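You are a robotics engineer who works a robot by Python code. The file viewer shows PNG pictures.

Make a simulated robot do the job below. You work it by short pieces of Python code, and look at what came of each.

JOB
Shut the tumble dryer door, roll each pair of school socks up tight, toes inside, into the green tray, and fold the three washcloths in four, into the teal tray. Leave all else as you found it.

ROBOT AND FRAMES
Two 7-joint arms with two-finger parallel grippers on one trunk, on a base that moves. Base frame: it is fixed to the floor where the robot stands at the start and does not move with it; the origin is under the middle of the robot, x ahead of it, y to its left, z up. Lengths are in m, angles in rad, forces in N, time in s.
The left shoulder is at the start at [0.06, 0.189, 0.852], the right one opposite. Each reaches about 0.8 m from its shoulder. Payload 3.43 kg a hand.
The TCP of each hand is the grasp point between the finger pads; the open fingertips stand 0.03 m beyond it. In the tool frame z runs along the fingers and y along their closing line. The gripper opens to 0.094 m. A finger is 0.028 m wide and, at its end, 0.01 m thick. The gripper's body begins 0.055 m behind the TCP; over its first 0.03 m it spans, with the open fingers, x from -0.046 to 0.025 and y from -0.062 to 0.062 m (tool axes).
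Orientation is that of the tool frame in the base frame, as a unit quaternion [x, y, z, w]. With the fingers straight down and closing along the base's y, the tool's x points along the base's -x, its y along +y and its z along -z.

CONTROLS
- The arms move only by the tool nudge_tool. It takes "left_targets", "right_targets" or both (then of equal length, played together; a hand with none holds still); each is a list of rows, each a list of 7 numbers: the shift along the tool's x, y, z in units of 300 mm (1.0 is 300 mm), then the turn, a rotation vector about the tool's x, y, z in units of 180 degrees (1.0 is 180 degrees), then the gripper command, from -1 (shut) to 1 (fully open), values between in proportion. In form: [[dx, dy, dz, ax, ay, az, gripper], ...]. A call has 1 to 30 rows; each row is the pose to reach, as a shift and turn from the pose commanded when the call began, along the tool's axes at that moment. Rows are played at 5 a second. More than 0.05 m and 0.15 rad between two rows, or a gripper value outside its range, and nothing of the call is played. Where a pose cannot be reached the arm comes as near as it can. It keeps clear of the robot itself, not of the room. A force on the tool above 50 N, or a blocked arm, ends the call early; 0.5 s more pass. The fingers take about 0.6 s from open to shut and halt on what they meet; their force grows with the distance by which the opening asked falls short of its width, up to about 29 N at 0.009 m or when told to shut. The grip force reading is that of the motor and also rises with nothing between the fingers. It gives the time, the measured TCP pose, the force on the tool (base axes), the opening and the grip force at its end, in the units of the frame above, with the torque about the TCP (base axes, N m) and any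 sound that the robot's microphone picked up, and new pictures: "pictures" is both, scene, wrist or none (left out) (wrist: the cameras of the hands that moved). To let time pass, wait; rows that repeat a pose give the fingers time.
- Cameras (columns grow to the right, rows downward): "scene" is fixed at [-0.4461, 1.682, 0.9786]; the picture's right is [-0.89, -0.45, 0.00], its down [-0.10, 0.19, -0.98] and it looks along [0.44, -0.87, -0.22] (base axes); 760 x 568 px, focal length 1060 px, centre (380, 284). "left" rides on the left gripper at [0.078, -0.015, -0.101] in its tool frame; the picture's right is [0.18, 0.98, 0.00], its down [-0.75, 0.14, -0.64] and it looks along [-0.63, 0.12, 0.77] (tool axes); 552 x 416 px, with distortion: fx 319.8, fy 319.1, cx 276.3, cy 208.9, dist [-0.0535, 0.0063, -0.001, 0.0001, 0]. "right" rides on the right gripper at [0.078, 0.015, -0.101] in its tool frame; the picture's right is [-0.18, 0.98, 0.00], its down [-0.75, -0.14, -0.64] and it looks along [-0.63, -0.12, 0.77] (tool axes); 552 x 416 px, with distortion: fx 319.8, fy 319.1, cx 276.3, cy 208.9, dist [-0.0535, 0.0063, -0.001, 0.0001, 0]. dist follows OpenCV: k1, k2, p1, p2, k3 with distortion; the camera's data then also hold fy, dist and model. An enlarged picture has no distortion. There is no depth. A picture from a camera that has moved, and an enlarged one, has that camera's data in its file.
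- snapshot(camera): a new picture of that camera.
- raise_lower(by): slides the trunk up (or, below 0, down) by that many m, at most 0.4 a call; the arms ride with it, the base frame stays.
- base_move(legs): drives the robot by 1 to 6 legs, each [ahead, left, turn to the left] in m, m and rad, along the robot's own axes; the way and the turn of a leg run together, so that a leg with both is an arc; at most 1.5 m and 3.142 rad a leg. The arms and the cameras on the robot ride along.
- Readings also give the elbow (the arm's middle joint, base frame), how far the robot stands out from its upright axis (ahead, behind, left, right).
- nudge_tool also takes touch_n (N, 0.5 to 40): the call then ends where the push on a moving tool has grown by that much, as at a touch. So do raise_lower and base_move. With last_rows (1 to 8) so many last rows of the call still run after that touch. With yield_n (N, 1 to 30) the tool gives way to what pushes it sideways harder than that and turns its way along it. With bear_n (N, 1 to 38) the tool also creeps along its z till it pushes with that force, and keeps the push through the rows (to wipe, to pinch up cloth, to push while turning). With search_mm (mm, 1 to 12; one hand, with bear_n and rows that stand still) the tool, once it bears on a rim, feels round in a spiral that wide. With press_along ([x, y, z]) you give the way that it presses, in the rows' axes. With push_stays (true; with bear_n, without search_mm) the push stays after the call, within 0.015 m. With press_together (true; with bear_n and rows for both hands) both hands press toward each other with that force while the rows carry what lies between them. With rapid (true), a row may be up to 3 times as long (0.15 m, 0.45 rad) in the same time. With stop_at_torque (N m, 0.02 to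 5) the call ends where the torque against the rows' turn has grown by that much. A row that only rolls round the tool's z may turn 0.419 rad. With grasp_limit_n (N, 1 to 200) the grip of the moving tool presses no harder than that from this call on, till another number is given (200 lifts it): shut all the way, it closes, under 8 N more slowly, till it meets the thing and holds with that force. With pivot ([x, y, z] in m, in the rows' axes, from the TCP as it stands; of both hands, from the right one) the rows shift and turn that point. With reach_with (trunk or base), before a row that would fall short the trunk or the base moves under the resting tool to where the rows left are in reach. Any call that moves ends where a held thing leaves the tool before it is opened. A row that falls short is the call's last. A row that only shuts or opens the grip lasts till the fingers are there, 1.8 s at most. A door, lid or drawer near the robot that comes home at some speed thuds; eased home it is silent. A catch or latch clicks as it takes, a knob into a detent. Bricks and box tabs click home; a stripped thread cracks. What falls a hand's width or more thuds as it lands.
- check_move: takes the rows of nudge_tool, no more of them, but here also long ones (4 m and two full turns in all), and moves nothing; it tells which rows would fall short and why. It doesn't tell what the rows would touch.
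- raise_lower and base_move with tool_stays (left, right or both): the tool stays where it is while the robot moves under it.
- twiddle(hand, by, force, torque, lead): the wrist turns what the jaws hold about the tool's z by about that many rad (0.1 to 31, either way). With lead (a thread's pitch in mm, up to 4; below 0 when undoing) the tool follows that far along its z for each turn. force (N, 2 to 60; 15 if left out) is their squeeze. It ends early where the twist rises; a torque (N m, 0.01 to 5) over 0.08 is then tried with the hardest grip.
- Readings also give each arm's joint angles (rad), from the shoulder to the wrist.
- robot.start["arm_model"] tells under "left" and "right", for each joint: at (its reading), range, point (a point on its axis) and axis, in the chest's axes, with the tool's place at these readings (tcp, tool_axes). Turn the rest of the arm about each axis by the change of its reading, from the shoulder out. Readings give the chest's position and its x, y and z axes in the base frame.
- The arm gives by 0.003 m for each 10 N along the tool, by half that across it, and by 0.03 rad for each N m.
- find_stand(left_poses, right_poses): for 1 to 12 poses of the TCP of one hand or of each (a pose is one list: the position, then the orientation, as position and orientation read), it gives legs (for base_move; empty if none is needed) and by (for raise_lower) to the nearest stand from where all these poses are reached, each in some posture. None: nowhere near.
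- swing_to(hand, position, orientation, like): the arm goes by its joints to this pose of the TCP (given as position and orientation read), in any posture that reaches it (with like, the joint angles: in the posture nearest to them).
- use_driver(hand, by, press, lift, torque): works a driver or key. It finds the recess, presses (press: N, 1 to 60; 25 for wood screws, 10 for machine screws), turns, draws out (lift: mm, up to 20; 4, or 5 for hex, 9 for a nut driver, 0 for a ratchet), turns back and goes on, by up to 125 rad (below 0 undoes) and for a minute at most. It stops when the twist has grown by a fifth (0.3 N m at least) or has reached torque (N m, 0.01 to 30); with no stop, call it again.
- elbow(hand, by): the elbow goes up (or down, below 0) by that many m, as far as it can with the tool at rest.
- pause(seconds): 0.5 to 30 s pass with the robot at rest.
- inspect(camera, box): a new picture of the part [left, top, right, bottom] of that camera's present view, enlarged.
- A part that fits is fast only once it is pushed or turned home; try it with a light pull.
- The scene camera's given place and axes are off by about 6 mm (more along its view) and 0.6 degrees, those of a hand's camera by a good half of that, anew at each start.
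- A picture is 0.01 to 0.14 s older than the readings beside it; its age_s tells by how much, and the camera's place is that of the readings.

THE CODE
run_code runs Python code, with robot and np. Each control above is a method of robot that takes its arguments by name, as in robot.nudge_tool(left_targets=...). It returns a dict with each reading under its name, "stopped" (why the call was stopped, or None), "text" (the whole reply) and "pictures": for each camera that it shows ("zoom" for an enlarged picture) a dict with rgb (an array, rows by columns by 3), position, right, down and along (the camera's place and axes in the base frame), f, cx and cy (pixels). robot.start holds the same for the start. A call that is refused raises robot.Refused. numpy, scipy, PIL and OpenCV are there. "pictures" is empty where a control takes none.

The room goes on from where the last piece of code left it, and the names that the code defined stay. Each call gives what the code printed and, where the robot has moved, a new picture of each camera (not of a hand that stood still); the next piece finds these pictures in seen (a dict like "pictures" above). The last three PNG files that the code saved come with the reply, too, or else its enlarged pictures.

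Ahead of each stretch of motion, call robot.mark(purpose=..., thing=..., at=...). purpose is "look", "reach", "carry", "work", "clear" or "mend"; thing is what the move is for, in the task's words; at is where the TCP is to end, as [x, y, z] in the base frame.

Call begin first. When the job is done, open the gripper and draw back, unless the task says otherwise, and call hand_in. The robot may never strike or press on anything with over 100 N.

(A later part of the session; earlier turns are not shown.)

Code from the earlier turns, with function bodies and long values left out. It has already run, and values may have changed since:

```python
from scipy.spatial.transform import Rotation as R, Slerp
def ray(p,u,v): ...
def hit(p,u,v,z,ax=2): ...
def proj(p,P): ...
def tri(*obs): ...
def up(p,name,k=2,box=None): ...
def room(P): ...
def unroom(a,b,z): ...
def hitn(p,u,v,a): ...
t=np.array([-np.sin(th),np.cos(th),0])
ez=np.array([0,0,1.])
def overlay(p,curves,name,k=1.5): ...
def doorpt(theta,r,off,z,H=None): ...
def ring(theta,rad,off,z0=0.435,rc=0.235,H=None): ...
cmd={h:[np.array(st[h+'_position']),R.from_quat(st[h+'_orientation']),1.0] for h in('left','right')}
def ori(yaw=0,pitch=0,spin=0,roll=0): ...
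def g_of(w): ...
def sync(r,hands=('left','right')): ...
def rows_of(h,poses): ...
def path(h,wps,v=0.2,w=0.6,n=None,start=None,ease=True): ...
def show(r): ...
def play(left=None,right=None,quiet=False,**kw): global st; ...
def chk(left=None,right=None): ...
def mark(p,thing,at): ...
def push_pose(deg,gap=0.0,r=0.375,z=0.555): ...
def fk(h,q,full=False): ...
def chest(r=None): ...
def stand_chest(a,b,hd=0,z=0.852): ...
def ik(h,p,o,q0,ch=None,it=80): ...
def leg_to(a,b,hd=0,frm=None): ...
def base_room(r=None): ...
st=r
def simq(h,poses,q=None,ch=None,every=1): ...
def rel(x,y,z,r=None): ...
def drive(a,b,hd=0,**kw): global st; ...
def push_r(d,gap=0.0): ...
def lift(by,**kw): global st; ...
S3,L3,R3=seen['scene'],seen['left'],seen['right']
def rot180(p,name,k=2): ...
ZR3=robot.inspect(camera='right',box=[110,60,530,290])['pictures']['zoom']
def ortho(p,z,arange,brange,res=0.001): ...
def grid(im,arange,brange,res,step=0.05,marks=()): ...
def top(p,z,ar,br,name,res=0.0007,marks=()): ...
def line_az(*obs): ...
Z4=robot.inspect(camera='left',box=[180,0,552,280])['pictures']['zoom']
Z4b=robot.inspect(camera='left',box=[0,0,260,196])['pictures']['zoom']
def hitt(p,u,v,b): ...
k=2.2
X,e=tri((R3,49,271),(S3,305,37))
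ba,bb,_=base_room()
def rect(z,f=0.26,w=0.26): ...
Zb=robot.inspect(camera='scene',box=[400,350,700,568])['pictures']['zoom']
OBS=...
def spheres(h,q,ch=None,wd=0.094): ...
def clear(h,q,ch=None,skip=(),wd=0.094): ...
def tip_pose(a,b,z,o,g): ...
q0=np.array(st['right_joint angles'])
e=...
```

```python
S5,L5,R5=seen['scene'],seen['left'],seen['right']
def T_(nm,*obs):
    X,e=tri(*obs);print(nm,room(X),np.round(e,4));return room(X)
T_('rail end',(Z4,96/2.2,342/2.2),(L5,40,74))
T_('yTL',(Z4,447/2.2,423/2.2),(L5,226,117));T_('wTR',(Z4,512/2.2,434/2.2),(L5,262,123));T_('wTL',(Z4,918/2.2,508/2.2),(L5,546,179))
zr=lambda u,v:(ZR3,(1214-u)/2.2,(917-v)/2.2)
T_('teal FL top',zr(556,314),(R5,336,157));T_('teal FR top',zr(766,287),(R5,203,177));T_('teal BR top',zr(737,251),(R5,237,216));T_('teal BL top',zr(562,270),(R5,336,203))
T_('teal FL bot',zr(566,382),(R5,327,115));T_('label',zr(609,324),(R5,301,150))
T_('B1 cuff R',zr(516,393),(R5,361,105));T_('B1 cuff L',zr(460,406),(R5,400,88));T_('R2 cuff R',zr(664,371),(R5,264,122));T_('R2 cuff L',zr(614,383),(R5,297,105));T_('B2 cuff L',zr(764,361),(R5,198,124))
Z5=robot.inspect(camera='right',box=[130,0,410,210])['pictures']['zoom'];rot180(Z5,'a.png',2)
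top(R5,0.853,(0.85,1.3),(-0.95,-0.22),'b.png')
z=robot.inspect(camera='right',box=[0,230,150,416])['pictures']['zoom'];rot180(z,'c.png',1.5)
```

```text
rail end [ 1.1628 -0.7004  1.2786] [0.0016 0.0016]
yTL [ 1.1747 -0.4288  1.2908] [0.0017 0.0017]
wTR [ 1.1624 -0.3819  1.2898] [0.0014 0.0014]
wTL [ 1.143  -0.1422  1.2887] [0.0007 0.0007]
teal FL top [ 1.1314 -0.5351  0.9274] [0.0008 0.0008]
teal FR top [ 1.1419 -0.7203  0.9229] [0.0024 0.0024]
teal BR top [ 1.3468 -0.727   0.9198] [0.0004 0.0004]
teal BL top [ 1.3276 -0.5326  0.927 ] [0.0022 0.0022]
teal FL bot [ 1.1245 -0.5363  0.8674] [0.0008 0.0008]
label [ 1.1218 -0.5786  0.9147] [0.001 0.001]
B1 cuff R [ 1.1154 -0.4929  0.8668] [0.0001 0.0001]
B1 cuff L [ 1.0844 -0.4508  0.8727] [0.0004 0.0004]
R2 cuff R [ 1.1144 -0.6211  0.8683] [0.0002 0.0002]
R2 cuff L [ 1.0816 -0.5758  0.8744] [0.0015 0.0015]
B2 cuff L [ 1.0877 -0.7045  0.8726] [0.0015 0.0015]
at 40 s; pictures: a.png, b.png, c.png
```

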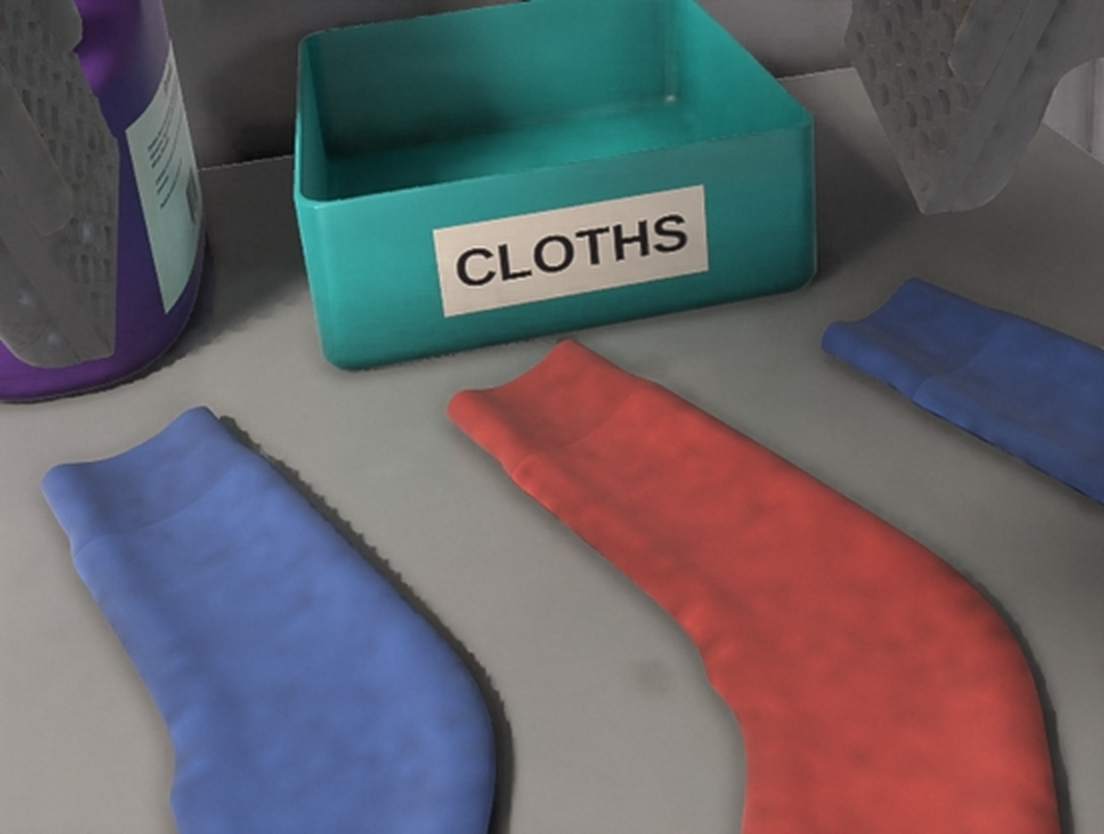

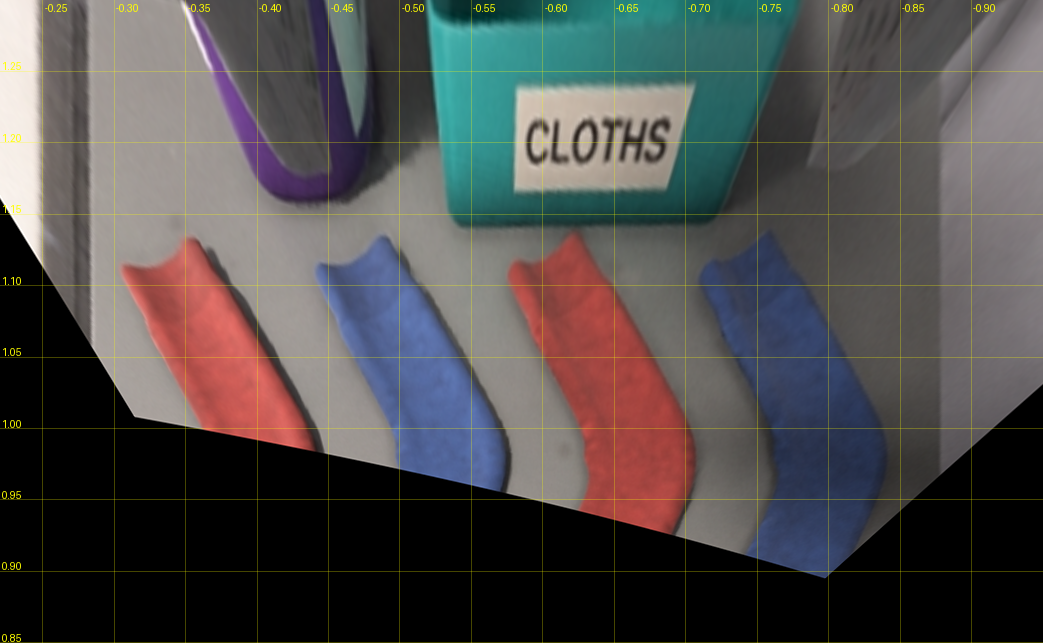

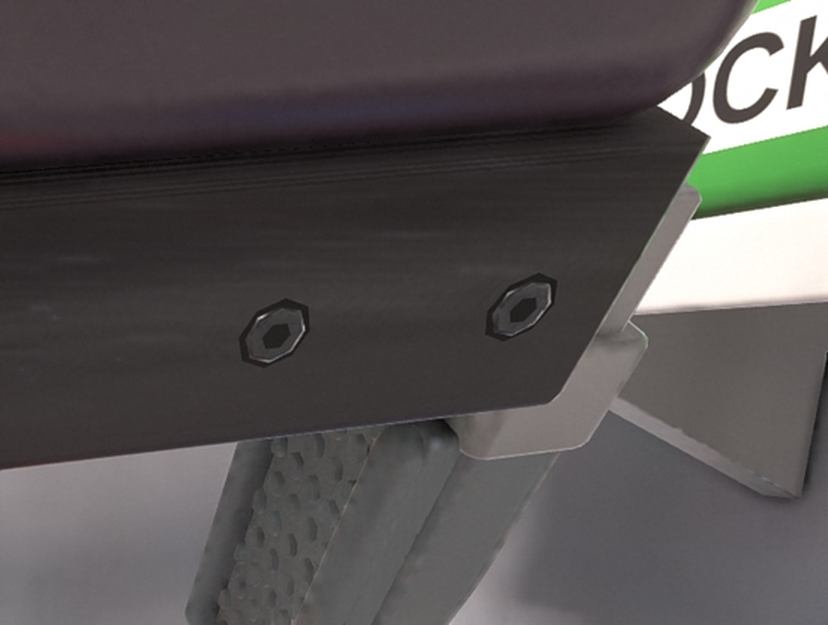

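```python
def line_bz(*obs):
    A=[];b=[]
    for p,u,v in obs:
        o,d=ray(p,u,v);o=room(o);d=room(d);nn=np.array([-d[2],d[1]]);nn/=np.linalg.norm(nn)
        A.append(nn);b.append(nn@o[[1,2]])
    x=np.linalg.lstsq(np.array(A),np.array(b),rcond=None)[0];return x,np.array(A)@x-b
zz=lambda u,v:(z,(z['rgb'].shape[1]*1.5-u)/1.5,(z['rgb'].shape[0]*1.5-v)/1.5)
print('shelf bottom edge',line_bz(zz(750,307),(Z4b,808/2,83/2)))
print('shelf top edge',line_bz(zz(760,208),(Z4b,806/2,116/2),(Z4b,586/2,0)))
print('label bottom',line_bz(zz(760,140),(Z4b,578/2,28/2)))
OBS['teal']=((1.138,1.35),(-0.725,-0.53),(0.85,0.925));OBS['bottle']=((1.155,1.34),(-0.48,-0.385),(0.85,1.14));OBS['rail']=((1.125,1.19),(-0.71,0.2),(1.145,1.295))
q0=np.array(st['right_joint angles'])
for yaw,pit in((0,25),(0,35),(-8,25),(-8,32),(-15,25),(-15,32)):
    p,o,_=tip_pose(1.088,-0.748,0.853,ori(yaw,pit),1);q,e=ik('right',p,o,q0)
    print(yaw,pit,np.round(q,2),round(e,4),clear('right',q,skip=('dryer',)))
for yaw,pit in((-65,20),(-65,30),(-45,30)):
    p,o,_=tip_pose(1.07,-0.755,0.853,ori(yaw,pit),1);q,e=ik('right',p,o,q0)
    print(yaw,pit,np.round(q,2),round(e,4),clear('right',q,skip=('dryer',)))
```

```text
shelf bottom edge (array([-0.7532,  1.1067]), array([0., 0.]))
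shelf top edge (array([-0.753 ,  1.1233]), array([-0.   , -0.001,  0.001]))
label bottom (array([-0.7566,  1.1349]), array([0., 0.]))
0 25 [ 0.33  1.53 -0.24  1.23 -2.55 -0.25  2.27] 0.0001 {'shelf': (-0.007, 'fore'), 'teal': (0.047, 'fing')}
0 35 [ 0.36  1.31  0.16  1.17 -1.16 -0.22  0.86] 0.0001 {'shelf': (-0.006, 'fore')}
-8 25 [ 0.31  1.51 -0.23  1.25 -2.77 -0.19  2.62] 0.0001 {'shelf': (0.004, 'wrist'), 'teal': (0.039, 'fing')}
-8 32 [ 0.31  1.4  -0.05  1.29 -1.03 -0.11  0.88] 0.0002 {'shelf': (0.009, 'fore'), 'teal': (0.042, 'fing')}
-15 25 [ 0.28  1.34  0.12  1.05  0.04  0.19 -0.05] 0.0001 {'shelf': (0.015, 'wrist'), 'teal': (0.032, 'fing')}
-15 32 [ 0.28  1.26  0.25  1.11 -0.27 -0.04  0.25] 0.0002 {'shelf': (0.024, 'fore'), 'teal': (0.035, 'fing')}
-65 20 [ 0.19  1.63 -0.3   1.03  2.65 -0.63 -1.81] 0.0002 {'teal': (0.009, 'fing')}
-65 30 [ 0.13  1.52 -0.13  1.08  2.23 -0.56 -1.37] 0.0 {'teal': (0.01, 'fing')}
-45 30 [ 0.18  1.44 -0.12  1.3   1.84 -0.3  -1.32] 0.0001 {'teal': (0.025, 'fing')}
at 40 s; pictures: none, as the robot has not moved
```

```python
OBS['shelf']=((0.715,1.165),(-1.0,-0.755),(1.10,1.175))
def tik(h,nm,pose,q0=None,ch=None,skip=('dryer',),wd=0.094):
    q,e=ik(h,pose[0],pose[1],st[h+'_joint angles'] if q0 is None else q0,ch,it=200);print(nm,np.round(q,2),round(e,4),clear(h,q,ch,skip,wd));return q
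def P_(a,b,z,o,g=1): return (unroom(a,b,z),o,g)
ba,bb,_=base_room()
for zs in (1.246,1.32):
    ch=stand_chest(ba,bb,0,zs);print('shoulder',zs)
    q=tik('right','R2 cuff',tip_pose(1.095,-0.613,0.853,ori(20,27),1),ch=ch)
    q=tik('right','R1 cuff',tip_pose(1.095,-0.342,0.853,ori(20,27),1),q,ch=ch)
    q=tik('right','hang',P_(0.86,-0.33,1.16,ori(10,50)),q,ch=ch)
    q=tik('right','present',P_(0.92,-0.44,1.26,ori(15,25,-95)),q,ch=ch)
    q=tik('left','wait',P_(0.82,-0.14,1.12,ori(-25,72,-150)),[0.3,0.3,1,1.8,0.5,-1.2,-2.8],ch=ch)
    q=tik('left','take',P_(0.88,-0.39,1.0,ori(0,100,-172)),q,ch=ch)
    q=tik('left','take-25',P_(0.88,-0.39,1.0,ori(-25,100,-172)),q,ch=ch)
    q=tik('left','wind',P_(0.90,-0.39,1.14,ori(-25,75,-172)),q,ch=ch)
```

```text
shoulder 1.246
R2 cuff [ 0.13  1.5  -0.23  1.32 -2.13 -0.25  1.71] 0.0002 {'teal': (0.021, 'fing')}
R1 cuff [-0.39  1.56 -0.21  1.13 -2.86 -0.16  3.  ] 0.0388 {'washer': (0.04, 'fing')}
hang [-0.85  0.49 -0.14  2.38 -2.11  0.59  2.67] 0.0 {}
present [-0.35  0.37 -0.31  2.04 -0.07  0.61  1.79] 0.0 {}
wait [ 0.82  0.08  0.97  2.09 -1.26 -1.26 -2.62] 0.0001 {}
take [-0.82  0.84  1.32  1.03  0.83 -1.78 -2.96] 0.0 {}
take-25 [-0.48  0.8   1.39  1.11  0.04 -1.9  -2.99] 0.0 {}
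wind [-0.44 -0.03  1.1   1.88  0.   -1.11 -3.  ] 0.0 {}
shoulder 1.32
R2 cuff [ 0.13  1.74 -0.24  1.07 -2.18 -0.26  1.75] 0.0001 {'teal': (0.021, 'fing')}
R1 cuff [-0.36  1.81 -0.21  0.84 -2.86 -0.21  2.88] 0.0244 {'bottle': (0.045, 'fing')}
hang [-0.85  0.58  0.13  2.24 -2.35  0.73  2.97] 0.0 {}
present [-0.35  0.46 -0.25  2.15 -0.11  0.36  1.84] 0.0002 {}
wait [ 0.82  0.32  1.13  1.85 -1.22 -1.31 -2.78] 0.0001 {}
take [-0.82  1.18  1.3   0.66  0.82 -1.74 -3.  ] 0.0001 {}
take-25 [-0.48  1.14  1.38  0.72  0.04 -1.85 -3.  ] 0.0 {}
wind [-0.44  0.09  1.39  1.56  0.   -1.21 -3.  ] 0.0001 {}
at 40 s; pictures: none, as the robot has not moved
```

```python
oR=ori(18,38)
pr=path('right',[tip_pose(1.075,-0.617,0.905,oR,g_of(0.082))],v=0.18)
pl=path('left',[P_(0.88,-0.22,1.24,ori(-22,66,-60)),P_(0.83,-0.15,1.12,ori(-30,68,-150))],v=0.2,w=0.72)
print(len(pr),len(pl))
q=simq('left',pl,every=4);simq('right',pr,every=2);chk(left=pl,right=pr)
```

```text
8 24
0 [-0.03  0.26 -0.24  2.38 -0.77 -0.53  0.46] 0.0
4 [ 0.08  0.19 -0.2   2.53 -0.79 -0.65  0.03] 0.0
8 [ 0.24  0.05  0.07  2.57 -0.84 -0.81 -0.55] 0.0
12 [ 0.45  0.08  0.28  2.55 -0.95 -1.04 -1.27] 0.0
16 [ 0.64  0.17  0.45  2.46 -1.13 -1.17 -1.93] 0.0
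20 [ 0.74  0.25  0.56  2.34 -1.24 -1.2  -2.4 ] 0.0
23 [ 0.76  0.29  0.62  2.26 -1.28 -1.2  -2.65] 0.0002
0 [ 0.03  0.05  0.85  1.94 -0.1  -0.28  0.04] 0.0001
2 [ 0.09  0.28  0.82  1.75 -0.34 -0.33  0.17] 0.0001
4 [ 0.14  0.6   0.69  1.53 -0.64 -0.35  0.32] 0.0
6 [ 0.17  0.88  0.51  1.37 -0.91 -0.35  0.5 ] 0.0
7 [ 0.18  0.99  0.43  1.31 -1.02 -0.35  0.59] 0.0
every row is in reach
at 40 s; pictures: scene
```

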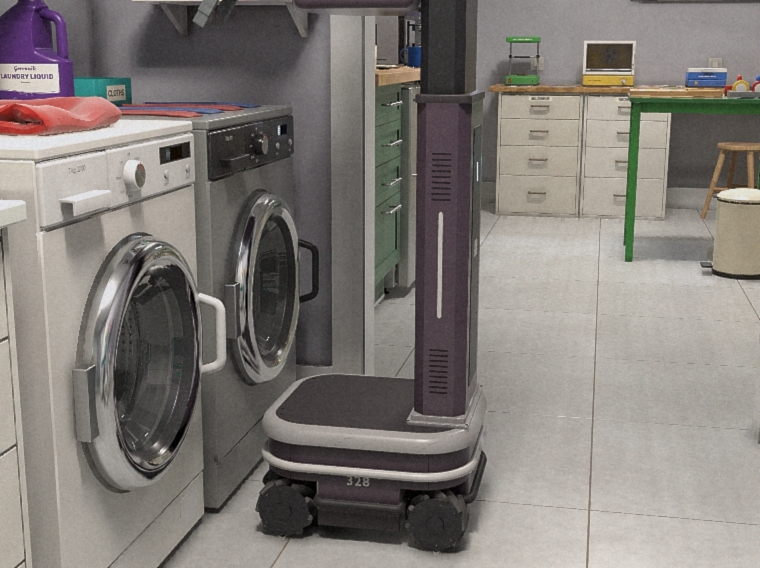

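```python
pr=path('right',[tip_pose(1.075,-0.617,0.905,oR,g_of(0.082))],n=16)
mark('reach','red school sock',pr[-1][0])
r=play(left=pl,right=pr)
L6=robot.snapshot(camera='left')['pictures']['left'];R6=robot.snapshot(camera='right')['pictures']['right']
top(L6,0.856,(0.75,1.25),(-0.9,-0.22),'a.png');top(R6,0.856,(0.98,1.2),(-0.75,-0.48),'b.png',0.0004)
robot.inspect(camera='scene',box=[70,30,270,140]);
```

```text
t=45.0 stopped=None
 left: room[ 0.8287 -0.1498  1.1209] F[ 0.2 -0.3  1.4] w=0.0939 gf=0.2 q[ 0.77  0.27  0.63  2.27 -1.29 -1.2  -2.64]
 right: room[ 1.0563 -0.6225  0.9292] F[-1.3  0.3 -0.5] w=0.0837 gf=0.1 q[ 0.19  0.98  0.42  1.34 -1.02 -0.36  0.58]
 | left joints allow a turn about the tool's z of: [0.698, -5.76] | right joints allow a turn about the tool's z of: [2.443, -4.887]
at 45 s; pictures: scene, right, left, a.png, b.png
```

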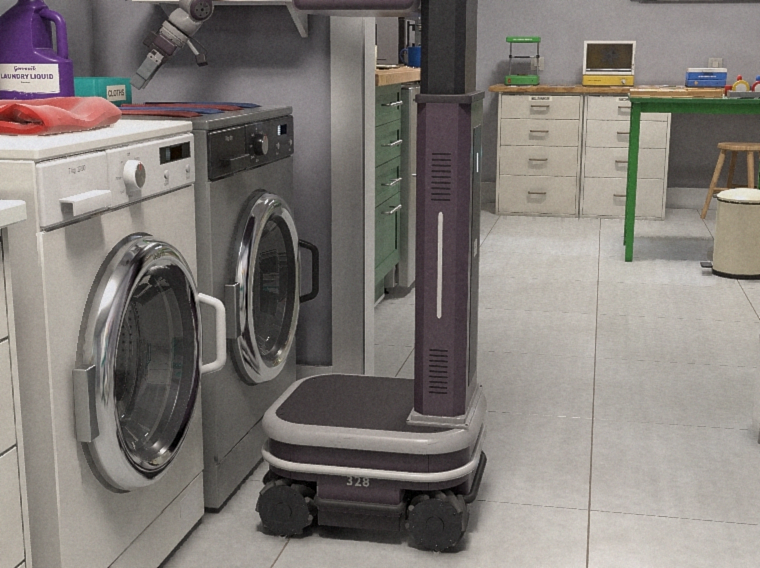

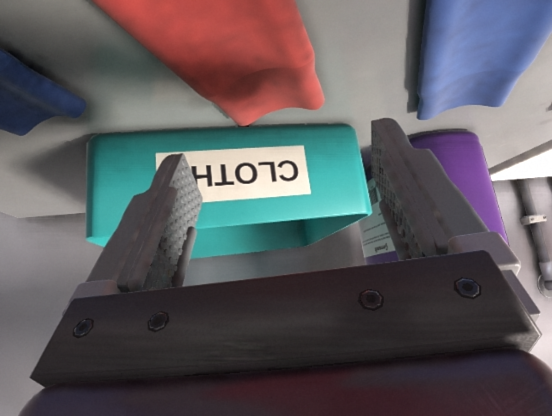

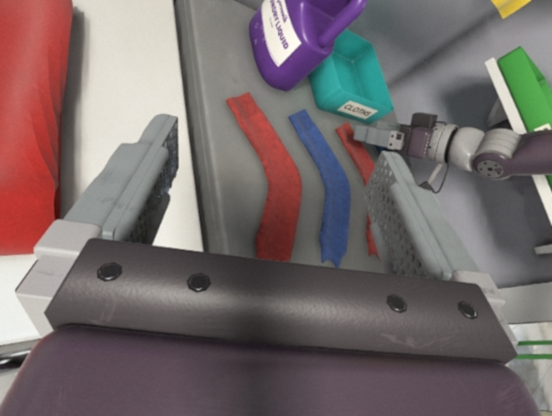

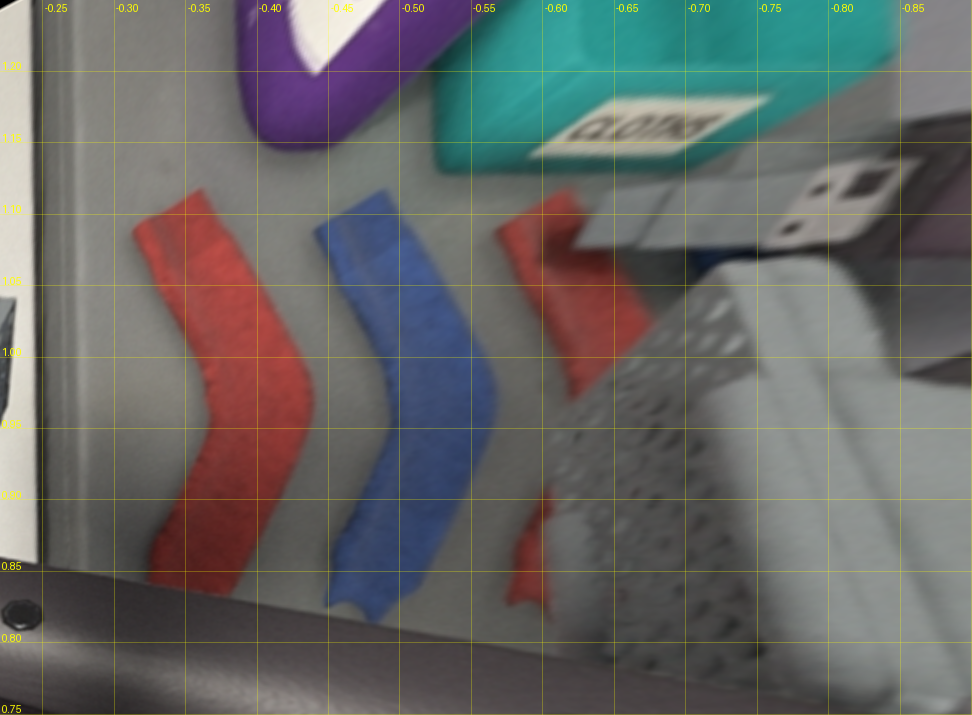

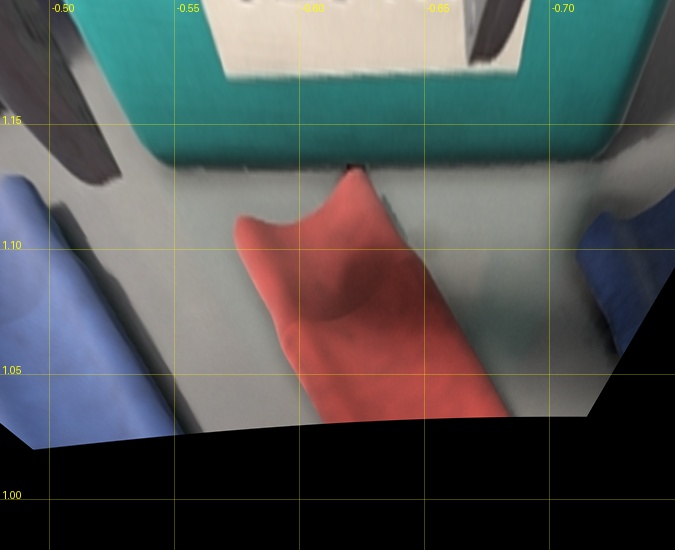

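```python
a0,b0=1.083,-0.606
G=g_of(0.082)
pr=[tip_pose(a0-0.004,b0-0.005,0.894,oR,G)]+[tip_pose(a0,b0,z,oR,G) for z in np.arange(0.884,0.845,-0.005)]
mark('reach','red school sock',tip_pose(a0,b0,0.86,oR,G)[0])
r=play(right=pr,touch_n=3)
tipnow=lambda h: room(np.array(st[h+'_position'])+R.from_quat(st[h+'_orientation']).apply([0,0,0.03]))
print(tipnow('right'))
robot.inspect(camera='scene',box=[90,60,210,135]);
```

```text
t=47.8 stopped=stopped in row 9 (right hand): the force on the tool changed by as much as was asked; the commanded pose now lies on the row's line, as far along as the tool got
 left: room[ 0.8292 -0.1497  1.1199] F[ 0.4 -0.5  1.7] w=0.0939 gf=0.0 q[ 0.77  0.27  0.63  2.26 -1.29 -1.2  -2.64]
 right: room[ 1.066  -0.6116  0.8865] F[-0.9  0.2  0.8] w=0.0837 gf=0.0 q[ 0.16  1.12  0.42  1.2  -0.95 -0.35  0.54]
 | right joints allow a turn about the tool's z of: [2.618, -4.712] | stopped in row 9 (right hand): the force on the tool changed by as much as was asked; the commanded pose now lies on the row's line, as far along as the tool got
[ 1.0836 -0.6058  0.8629]
at 48 s; pictures: scene, right, 062_zoom.png
```

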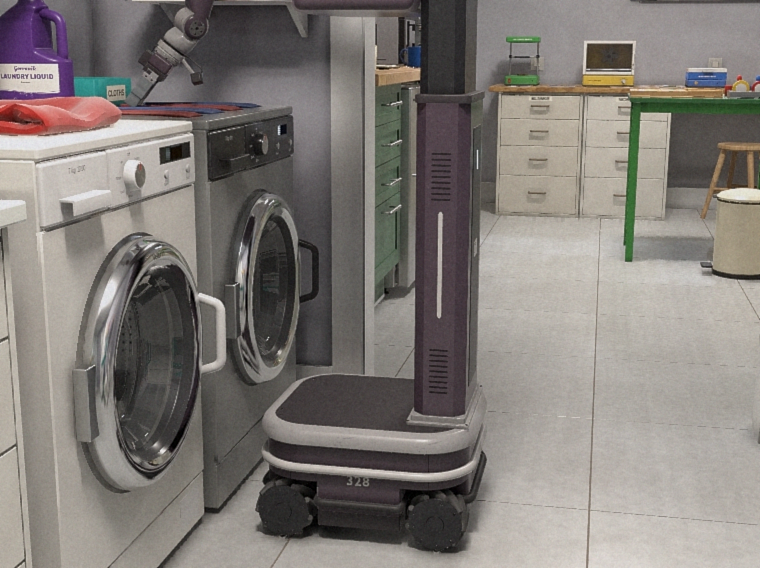

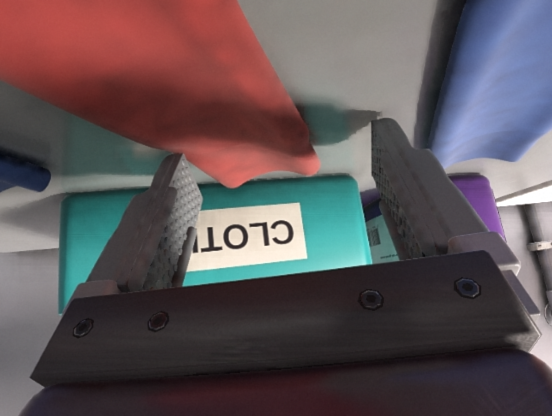

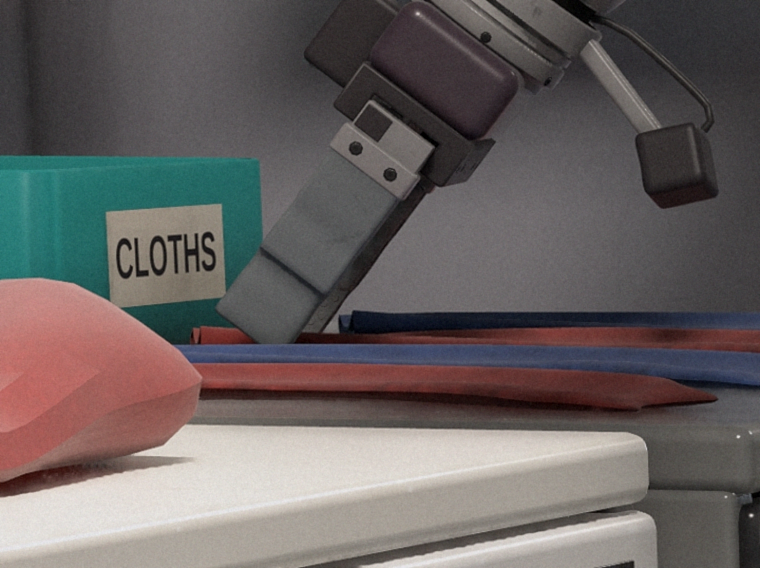

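```python
ZT=0.8545
def close_rows(h,n_=9,shift=np.zeros(3),to=-1):
    p,o,g=cmd[h];return [(p+shift*min(1,(i+1)/3),o,g+(to-g)*(i+1)/n_) for i in range(n_)]+[(p+shift,o,to)]
mark('work','red school sock',cmd['right'][0])
r=play(right=close_rows('right',8,cmd['right'][1].apply([0,-0.006,0])-ez*0.0005))
robot.inspect(camera='scene',box=[90,60,210,135]);
```

```text
t=56.2 stopped=None
 left: room[ 0.8286 -0.1495  1.12  ] F[ 0.4 -0.6  1.3] w=0.0939 gf=0.1 q[ 0.77  0.27  0.63  2.26 -1.29 -1.2  -2.64]
 right: room[ 1.0665 -0.6169  0.8863] F[-1.1 -0.3  2.1] w=0.0045 gf=28.1 q[ 0.17  1.13  0.41  1.2  -0.97 -0.35  0.55]
 | right joints allow a turn about the tool's z of: [2.443, -4.712]
at 56 s; pictures: scene, right, 065_zoom.png
```

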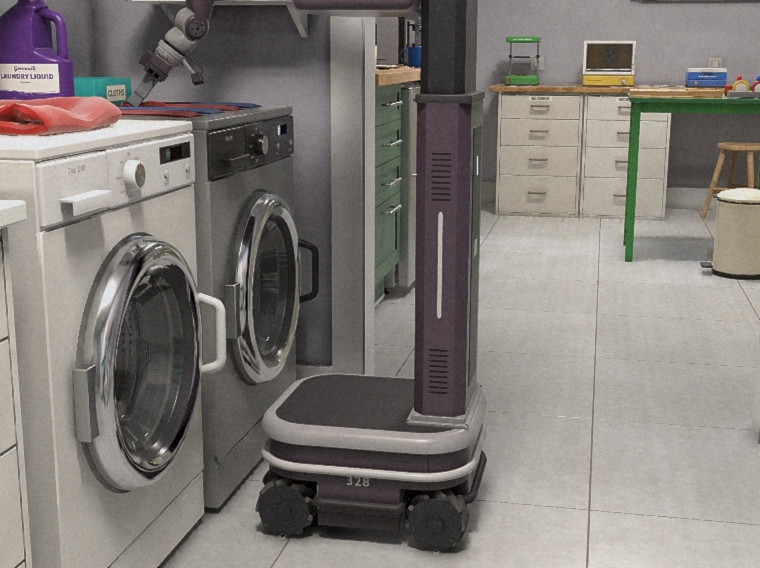

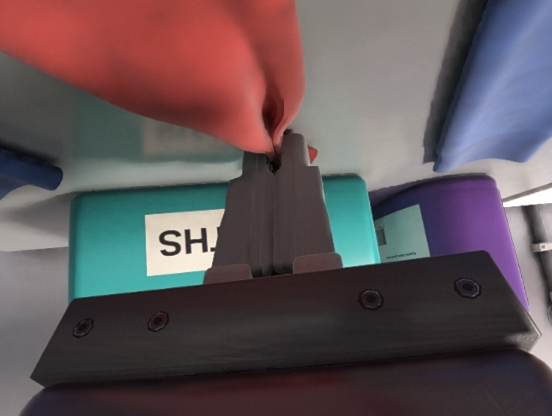

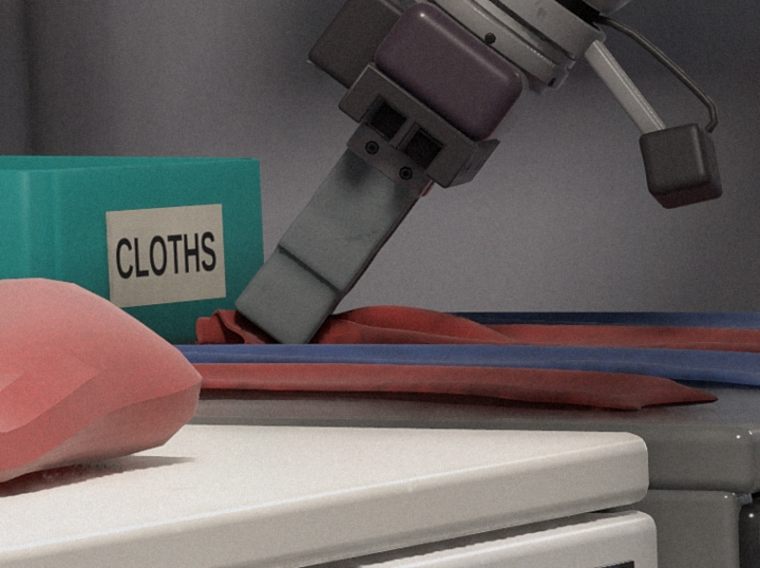

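```python
pr=path('right',[tip_pose(1.06,-0.612,0.94,ori(18,46),-1),tip_pose(0.99,-0.61,1.08,ori(16,58),-1),tip_pose(0.91,-0.57,1.185,ori(16,65),-1),tip_pose(0.87,-0.45,1.195,ori(18,65),-1),tip_pose(0.86,-0.345,1.175,ori(18,65),-1)],v=0.16)
print(len(pr));q=simq('right',pr,every=3);chk(right=pr)
mark('carry','red school sock',pr[-1][0])
r=play(right=pr)
robot.inspect(camera='scene',box=[110,0,290,135]);
```

```text
22
0 [ 0.18  1.05  0.46  1.24 -0.92 -0.39  0.5 ] 0.0
3 [ 0.21  0.79  0.61  1.41 -0.78 -0.53  0.33] 0.0
6 [ 0.25  0.48  0.71  1.65 -0.71 -0.68  0.24] 0.0
9 [ 0.28  0.13  0.75  1.96 -0.7  -0.79  0.23] 0.0
12 [ 0.23 -0.23  0.71  2.28 -0.65 -0.81  0.25] 0.0
15 [-0.23 -0.31  0.66  2.42 -0.1  -0.76  0.04] 0.0
18 [-0.63 -0.24  0.66  2.35  0.42 -0.78 -0.16] 0.0
21 [-0.85 -0.08  0.65  2.22  0.67 -0.85 -0.24] 0.0
every row is in reach
t=61.4 stopped=None
 left: room[ 0.8285 -0.1491  1.1201] F[ 0.4 -0.6  1.1] w=0.0939 gf=0.0 q[ 0.77  0.25  0.68  2.23 -1.29 -1.2  -2.64]
 right: room[ 0.8335 -0.352   1.188 ] F[-1.8  0.2 -1.2] w=0.0045 gf=29.0 q[-0.86 -0.09  0.68  2.2   0.69 -0.85 -0.24]
 | right joints allow a turn about the tool's z of: [3.316, -2.793]
at 63 s; pictures: scene, right, 069_zoom.png
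```

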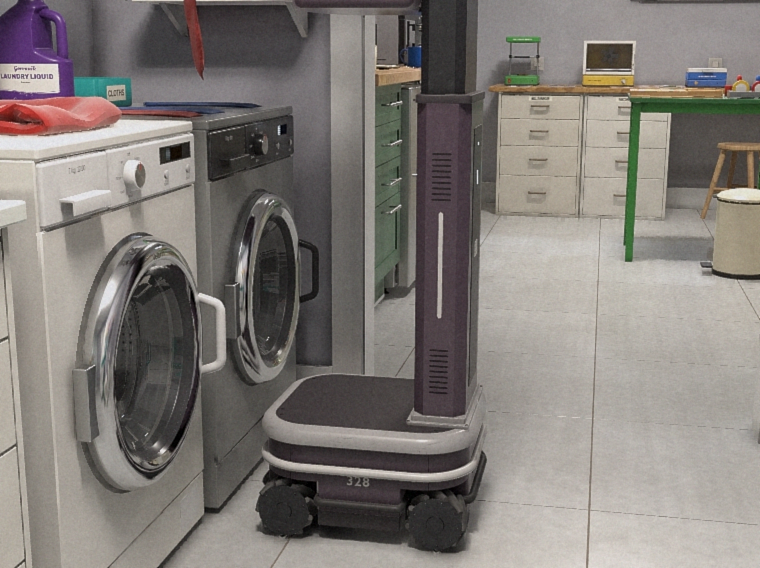

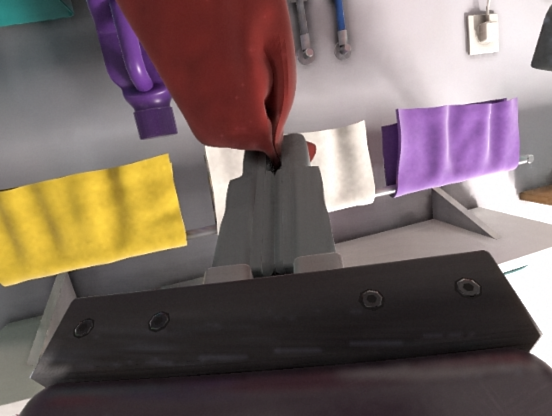

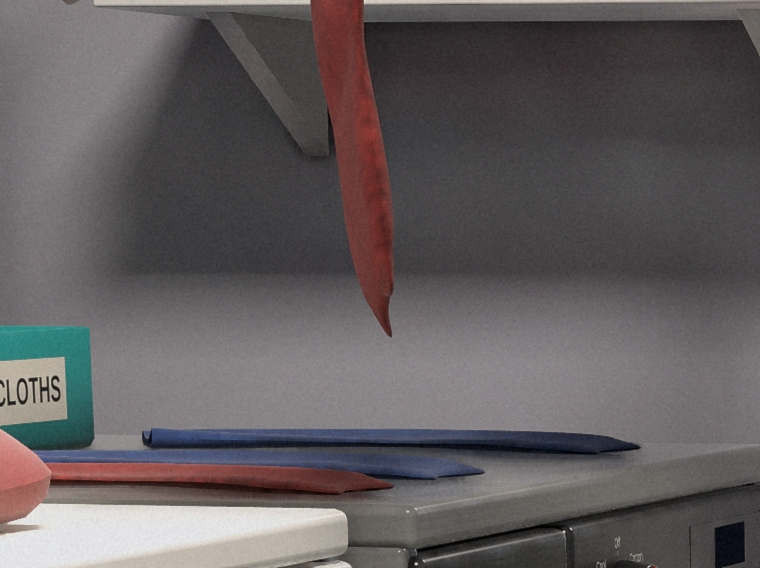

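```python
R7=seen['right'];S7=seen['scene']
L7=robot.snapshot(camera='left')['pictures']['left'];up(L7,'a.png',2.2)
ZS7=robot.inspect(camera='scene',box=[140,20,260,130])['pictures']['zoom'];up(ZS7,'b.png',1.4)
print(tipnow('right'))
```

```text
[ 0.8593 -0.3438  1.1753]
at 63 s; pictures: a.png, b.png
```

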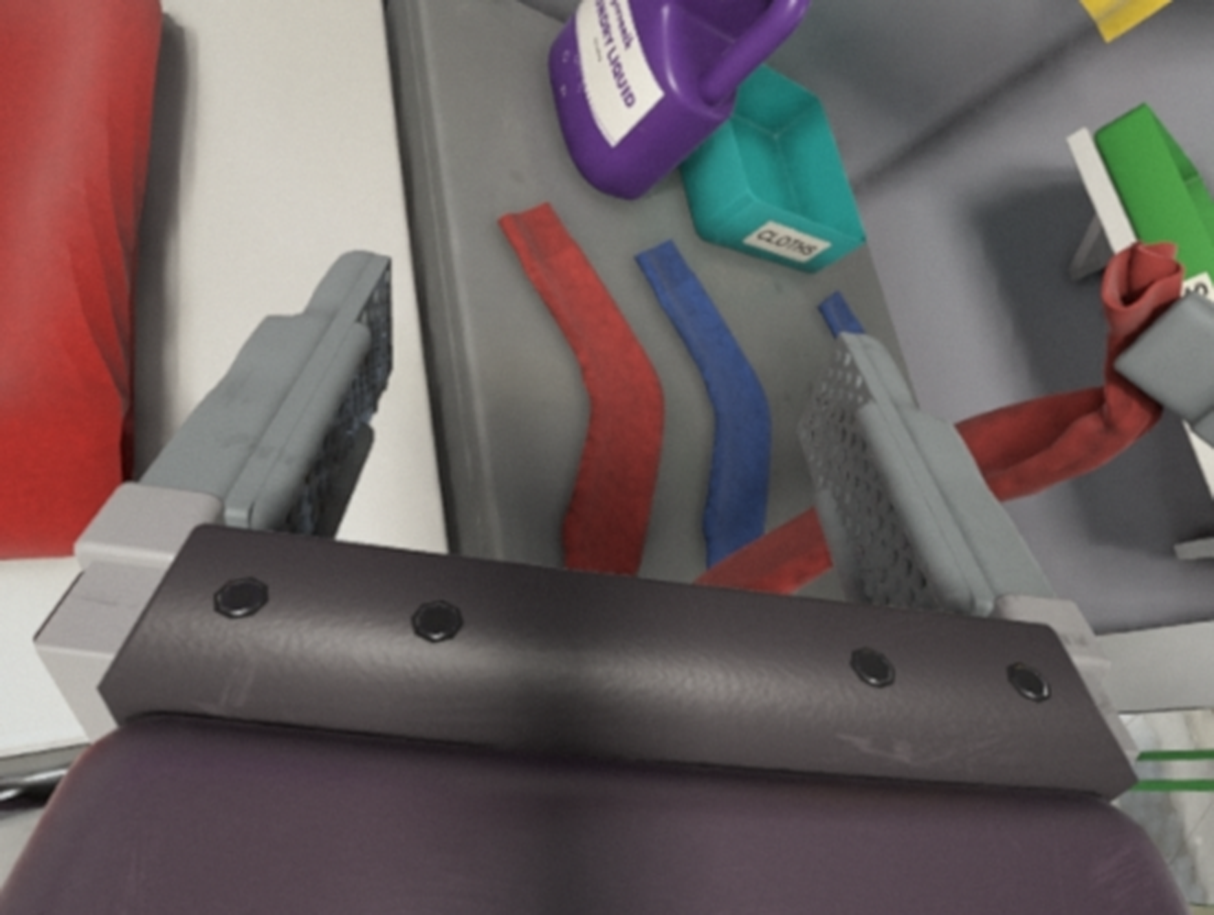

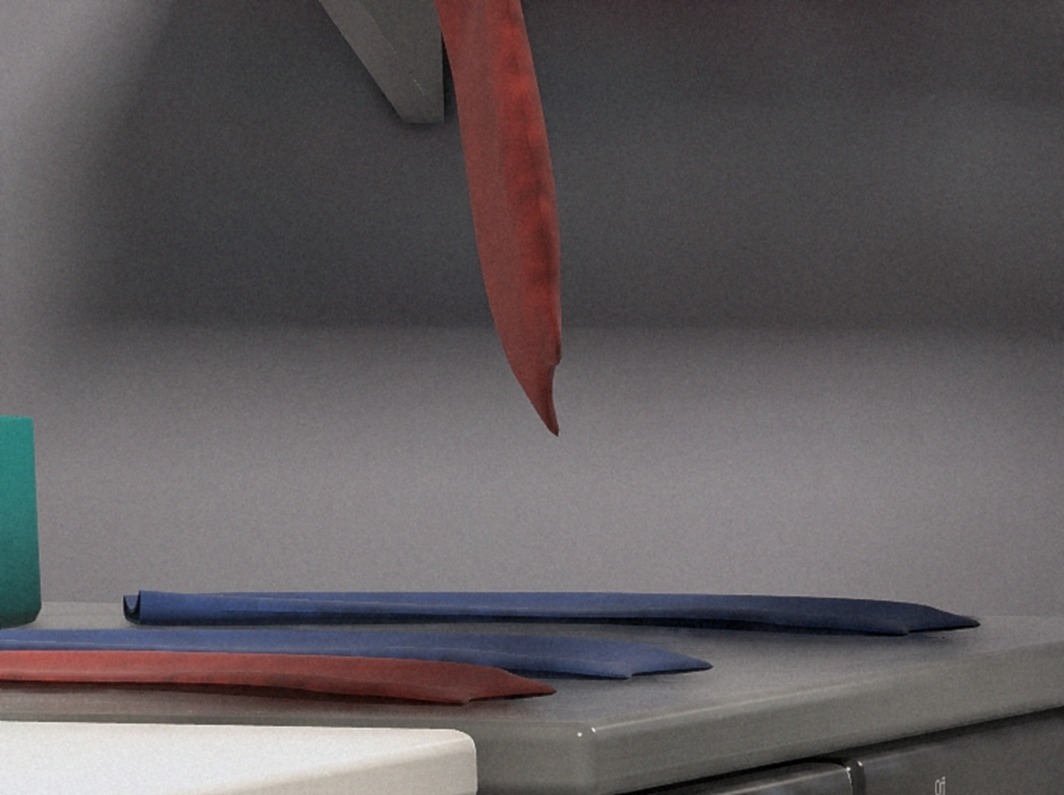

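```python
pr=path('right',[tip_pose(0.865,-0.385,1.125,ori(6,62),-1)],v=0.08,w=0.3)
pl=path('left',[P_(0.80,-0.15,1.10,ori(-42,57,-150))],v=0.1,w=0.3)
chk(left=pl,right=pr)
mark('carry','red school sock',pr[-1][0])
r=play(left=pl,right=pr)
L8=robot.snapshot(camera='left')['pictures']['left'];up(L8,'a.png',2.2)
ZS8=robot.inspect(camera='scene',box=[140,20,260,130])['pictures']['zoom'];up(ZS8,'b.png',1.4)
```

```text
every row is in reach
t=64.9 stopped=None
 left: room[ 0.7985 -0.1497  1.1001] F[ 0.5 -0.5  0.9] w=0.0939 gf=0.1 q[ 0.81  0.26  0.6   2.22 -1.58 -1.   -2.55]
 right: room[ 0.8377 -0.3872  1.1393] F[-2.2 -0.2 -1.1] w=0.0045 gf=28.6 q[-0.87  0.04  0.74  2.15  0.87 -0.94 -0.18]
 | left joints allow a turn about the tool's z of: [0.524, -5.585] | right joints allow a turn about the tool's z of: [3.316, -2.967]
at 67 s; pictures: scene, right, left, a.png, b.png
```

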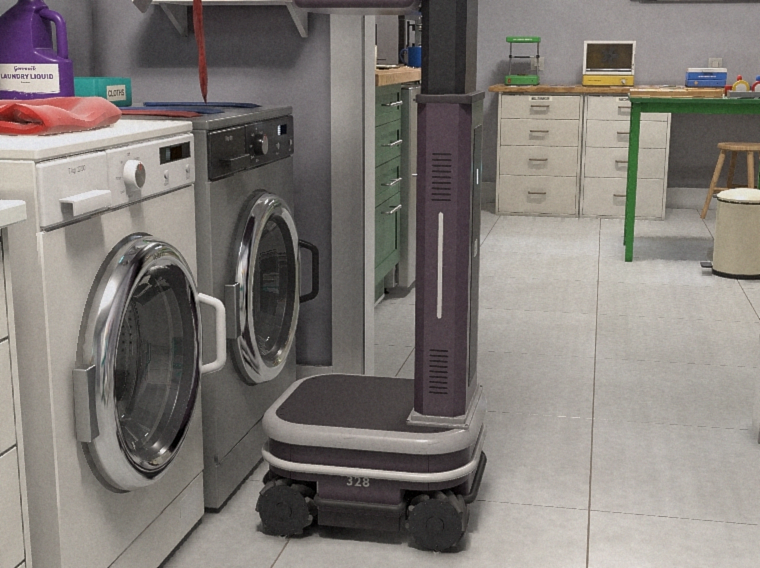

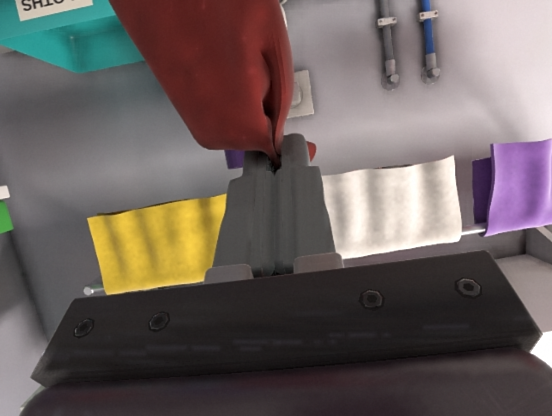

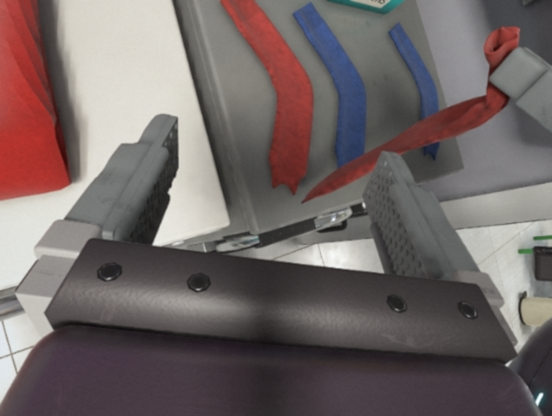

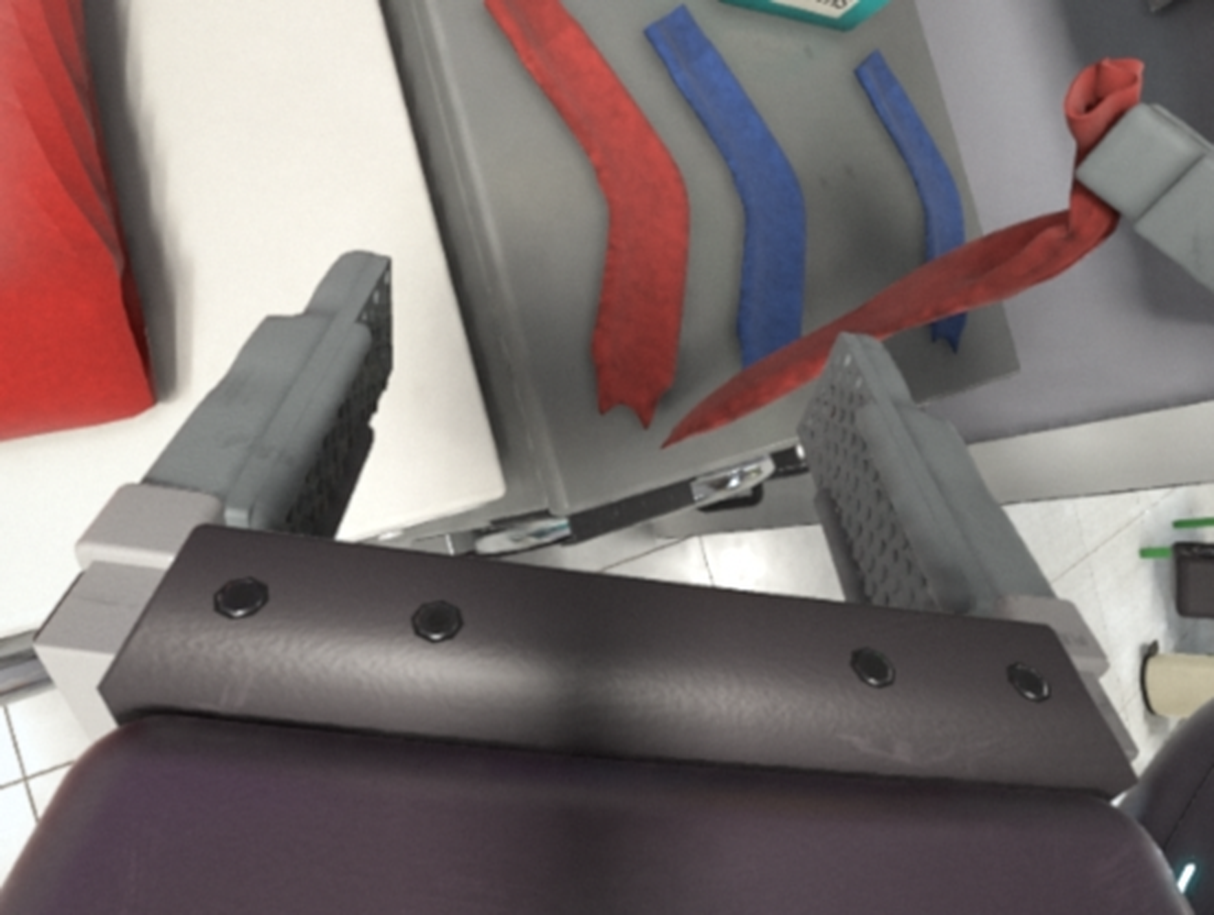

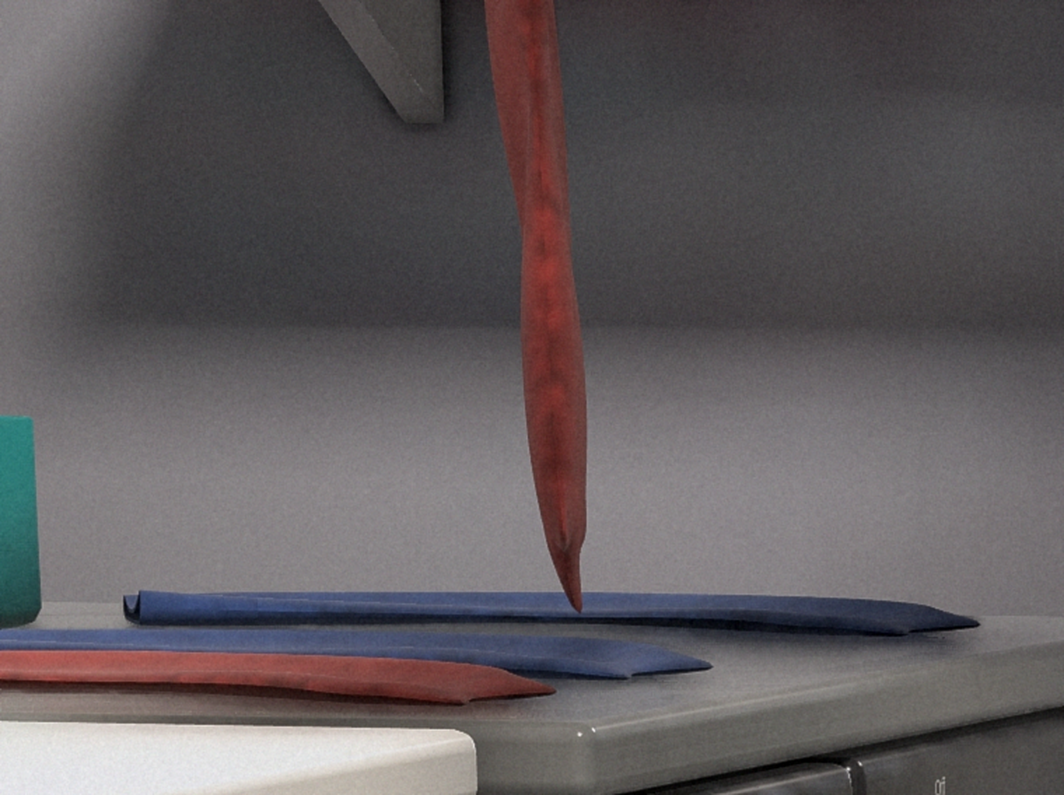

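```python
T_('hang toe',(L8,663/2.2,447/2.2),(ZS8,580/1.4,613/1.4))
T_('R1 toe',(L8,647/2.2,429/2.2),(ZS8,555/1.4,691/1.4))
T_('R1 toe2',(L8,602/2.2,414/2.2),(ZS8,466/1.4,703/1.4))
print(room(hit(L8,647/2.2,429/2.2,0.858)),room(hit(L8,602/2.2,414/2.2,0.856)))
print(tipnow('right'))
top(L8,0.86,(0.75,1.2),(-0.9,-0.22),'a.png')
```

```text
hang toe [ 0.8006 -0.3468  0.8666] [0.0066 0.0066]
R1 toe [ 0.8138 -0.3571  0.8434] [0.0056 0.0056]
R1 toe2 [ 0.8293 -0.3274  0.8413] [0.0054 0.0054]
[ 0.8081 -0.3488  0.858 ] [ 0.8233 -0.3199  0.856 ]
[ 0.864  -0.3846  1.1251]
at 67 s; pictures: a.png
```

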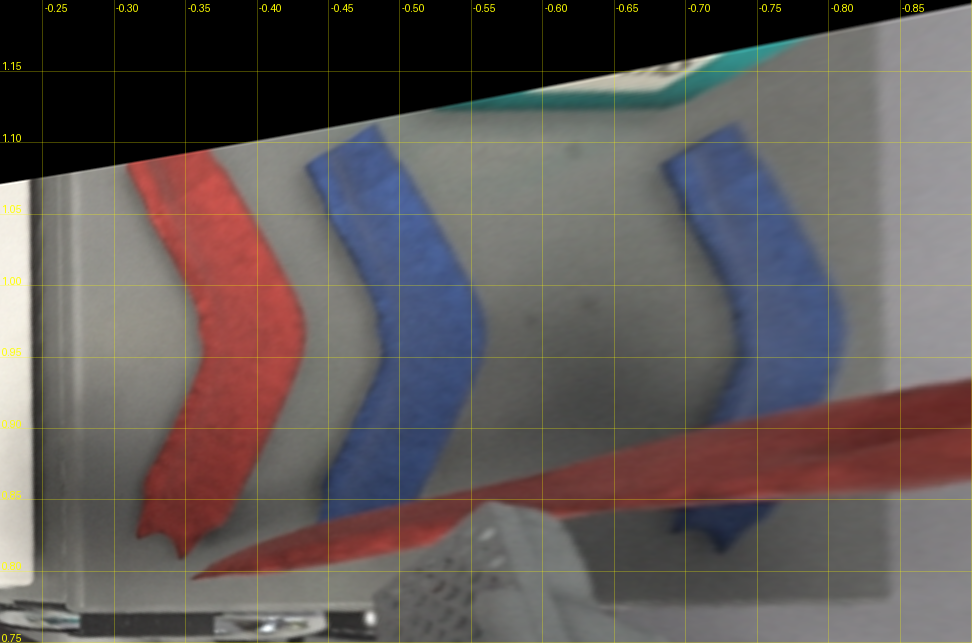

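```python
pr=path('right',[tip_pose(0.860,-0.403,1.103,ori(-3,60),-1),tip_pose(0.905,-0.392,1.066,ori(0,56),-1),tip_pose(0.985,-0.37,0.995,ori(8,48),-1)],v=0.08,w=0.3)
print(len(pr));simq('right',pr,every=4);chk(right=pr)
mark('carry','red school sock',pr[-1][0])
r=play(right=pr)
L9=robot.snapshot(camera='left')['pictures']['left'];top(L9,0.866,(0.75,1.2),(-0.65,-0.22),'a.png')
ZS=robot.inspect(camera='scene',box=[120,20,260,130])['pictures']['zoom'];up(ZS,'b.png',1.2)
```

```text
16
0 [-0.87  0.05  0.75  2.15  0.88 -0.95 -0.17] 0.0001
4 [-0.88  0.14  0.75  2.09  1.01 -0.94 -0.16] 0.0
8 [-0.7   0.31  0.75  1.89  0.8  -0.8  -0.18] 0.0
12 [-0.6   0.47  0.71  1.7   0.64 -0.66 -0.2 ] 0.0
15 [-0.55  0.56  0.68  1.6   0.58 -0.57 -0.22] 0.0
every row is in reach
t=70.3 stopped=None
 left: room[ 0.7987 -0.1496  1.1001] F[ 0.3 -0.5  0.8] w=0.0939 gf=0.0 q[ 0.81  0.26  0.6   2.22 -1.58 -1.   -2.55]
 right: room[ 0.962  -0.3732  1.0149] F[-1.5 -0.1 -1.1] w=0.0045 gf=28.4 q[-0.56  0.55  0.68  1.61  0.6  -0.57 -0.22]
 | right joints allow a turn about the tool's z of: [3.84, -2.793]
at 70 s; pictures: scene, right, a.png, b.png
```

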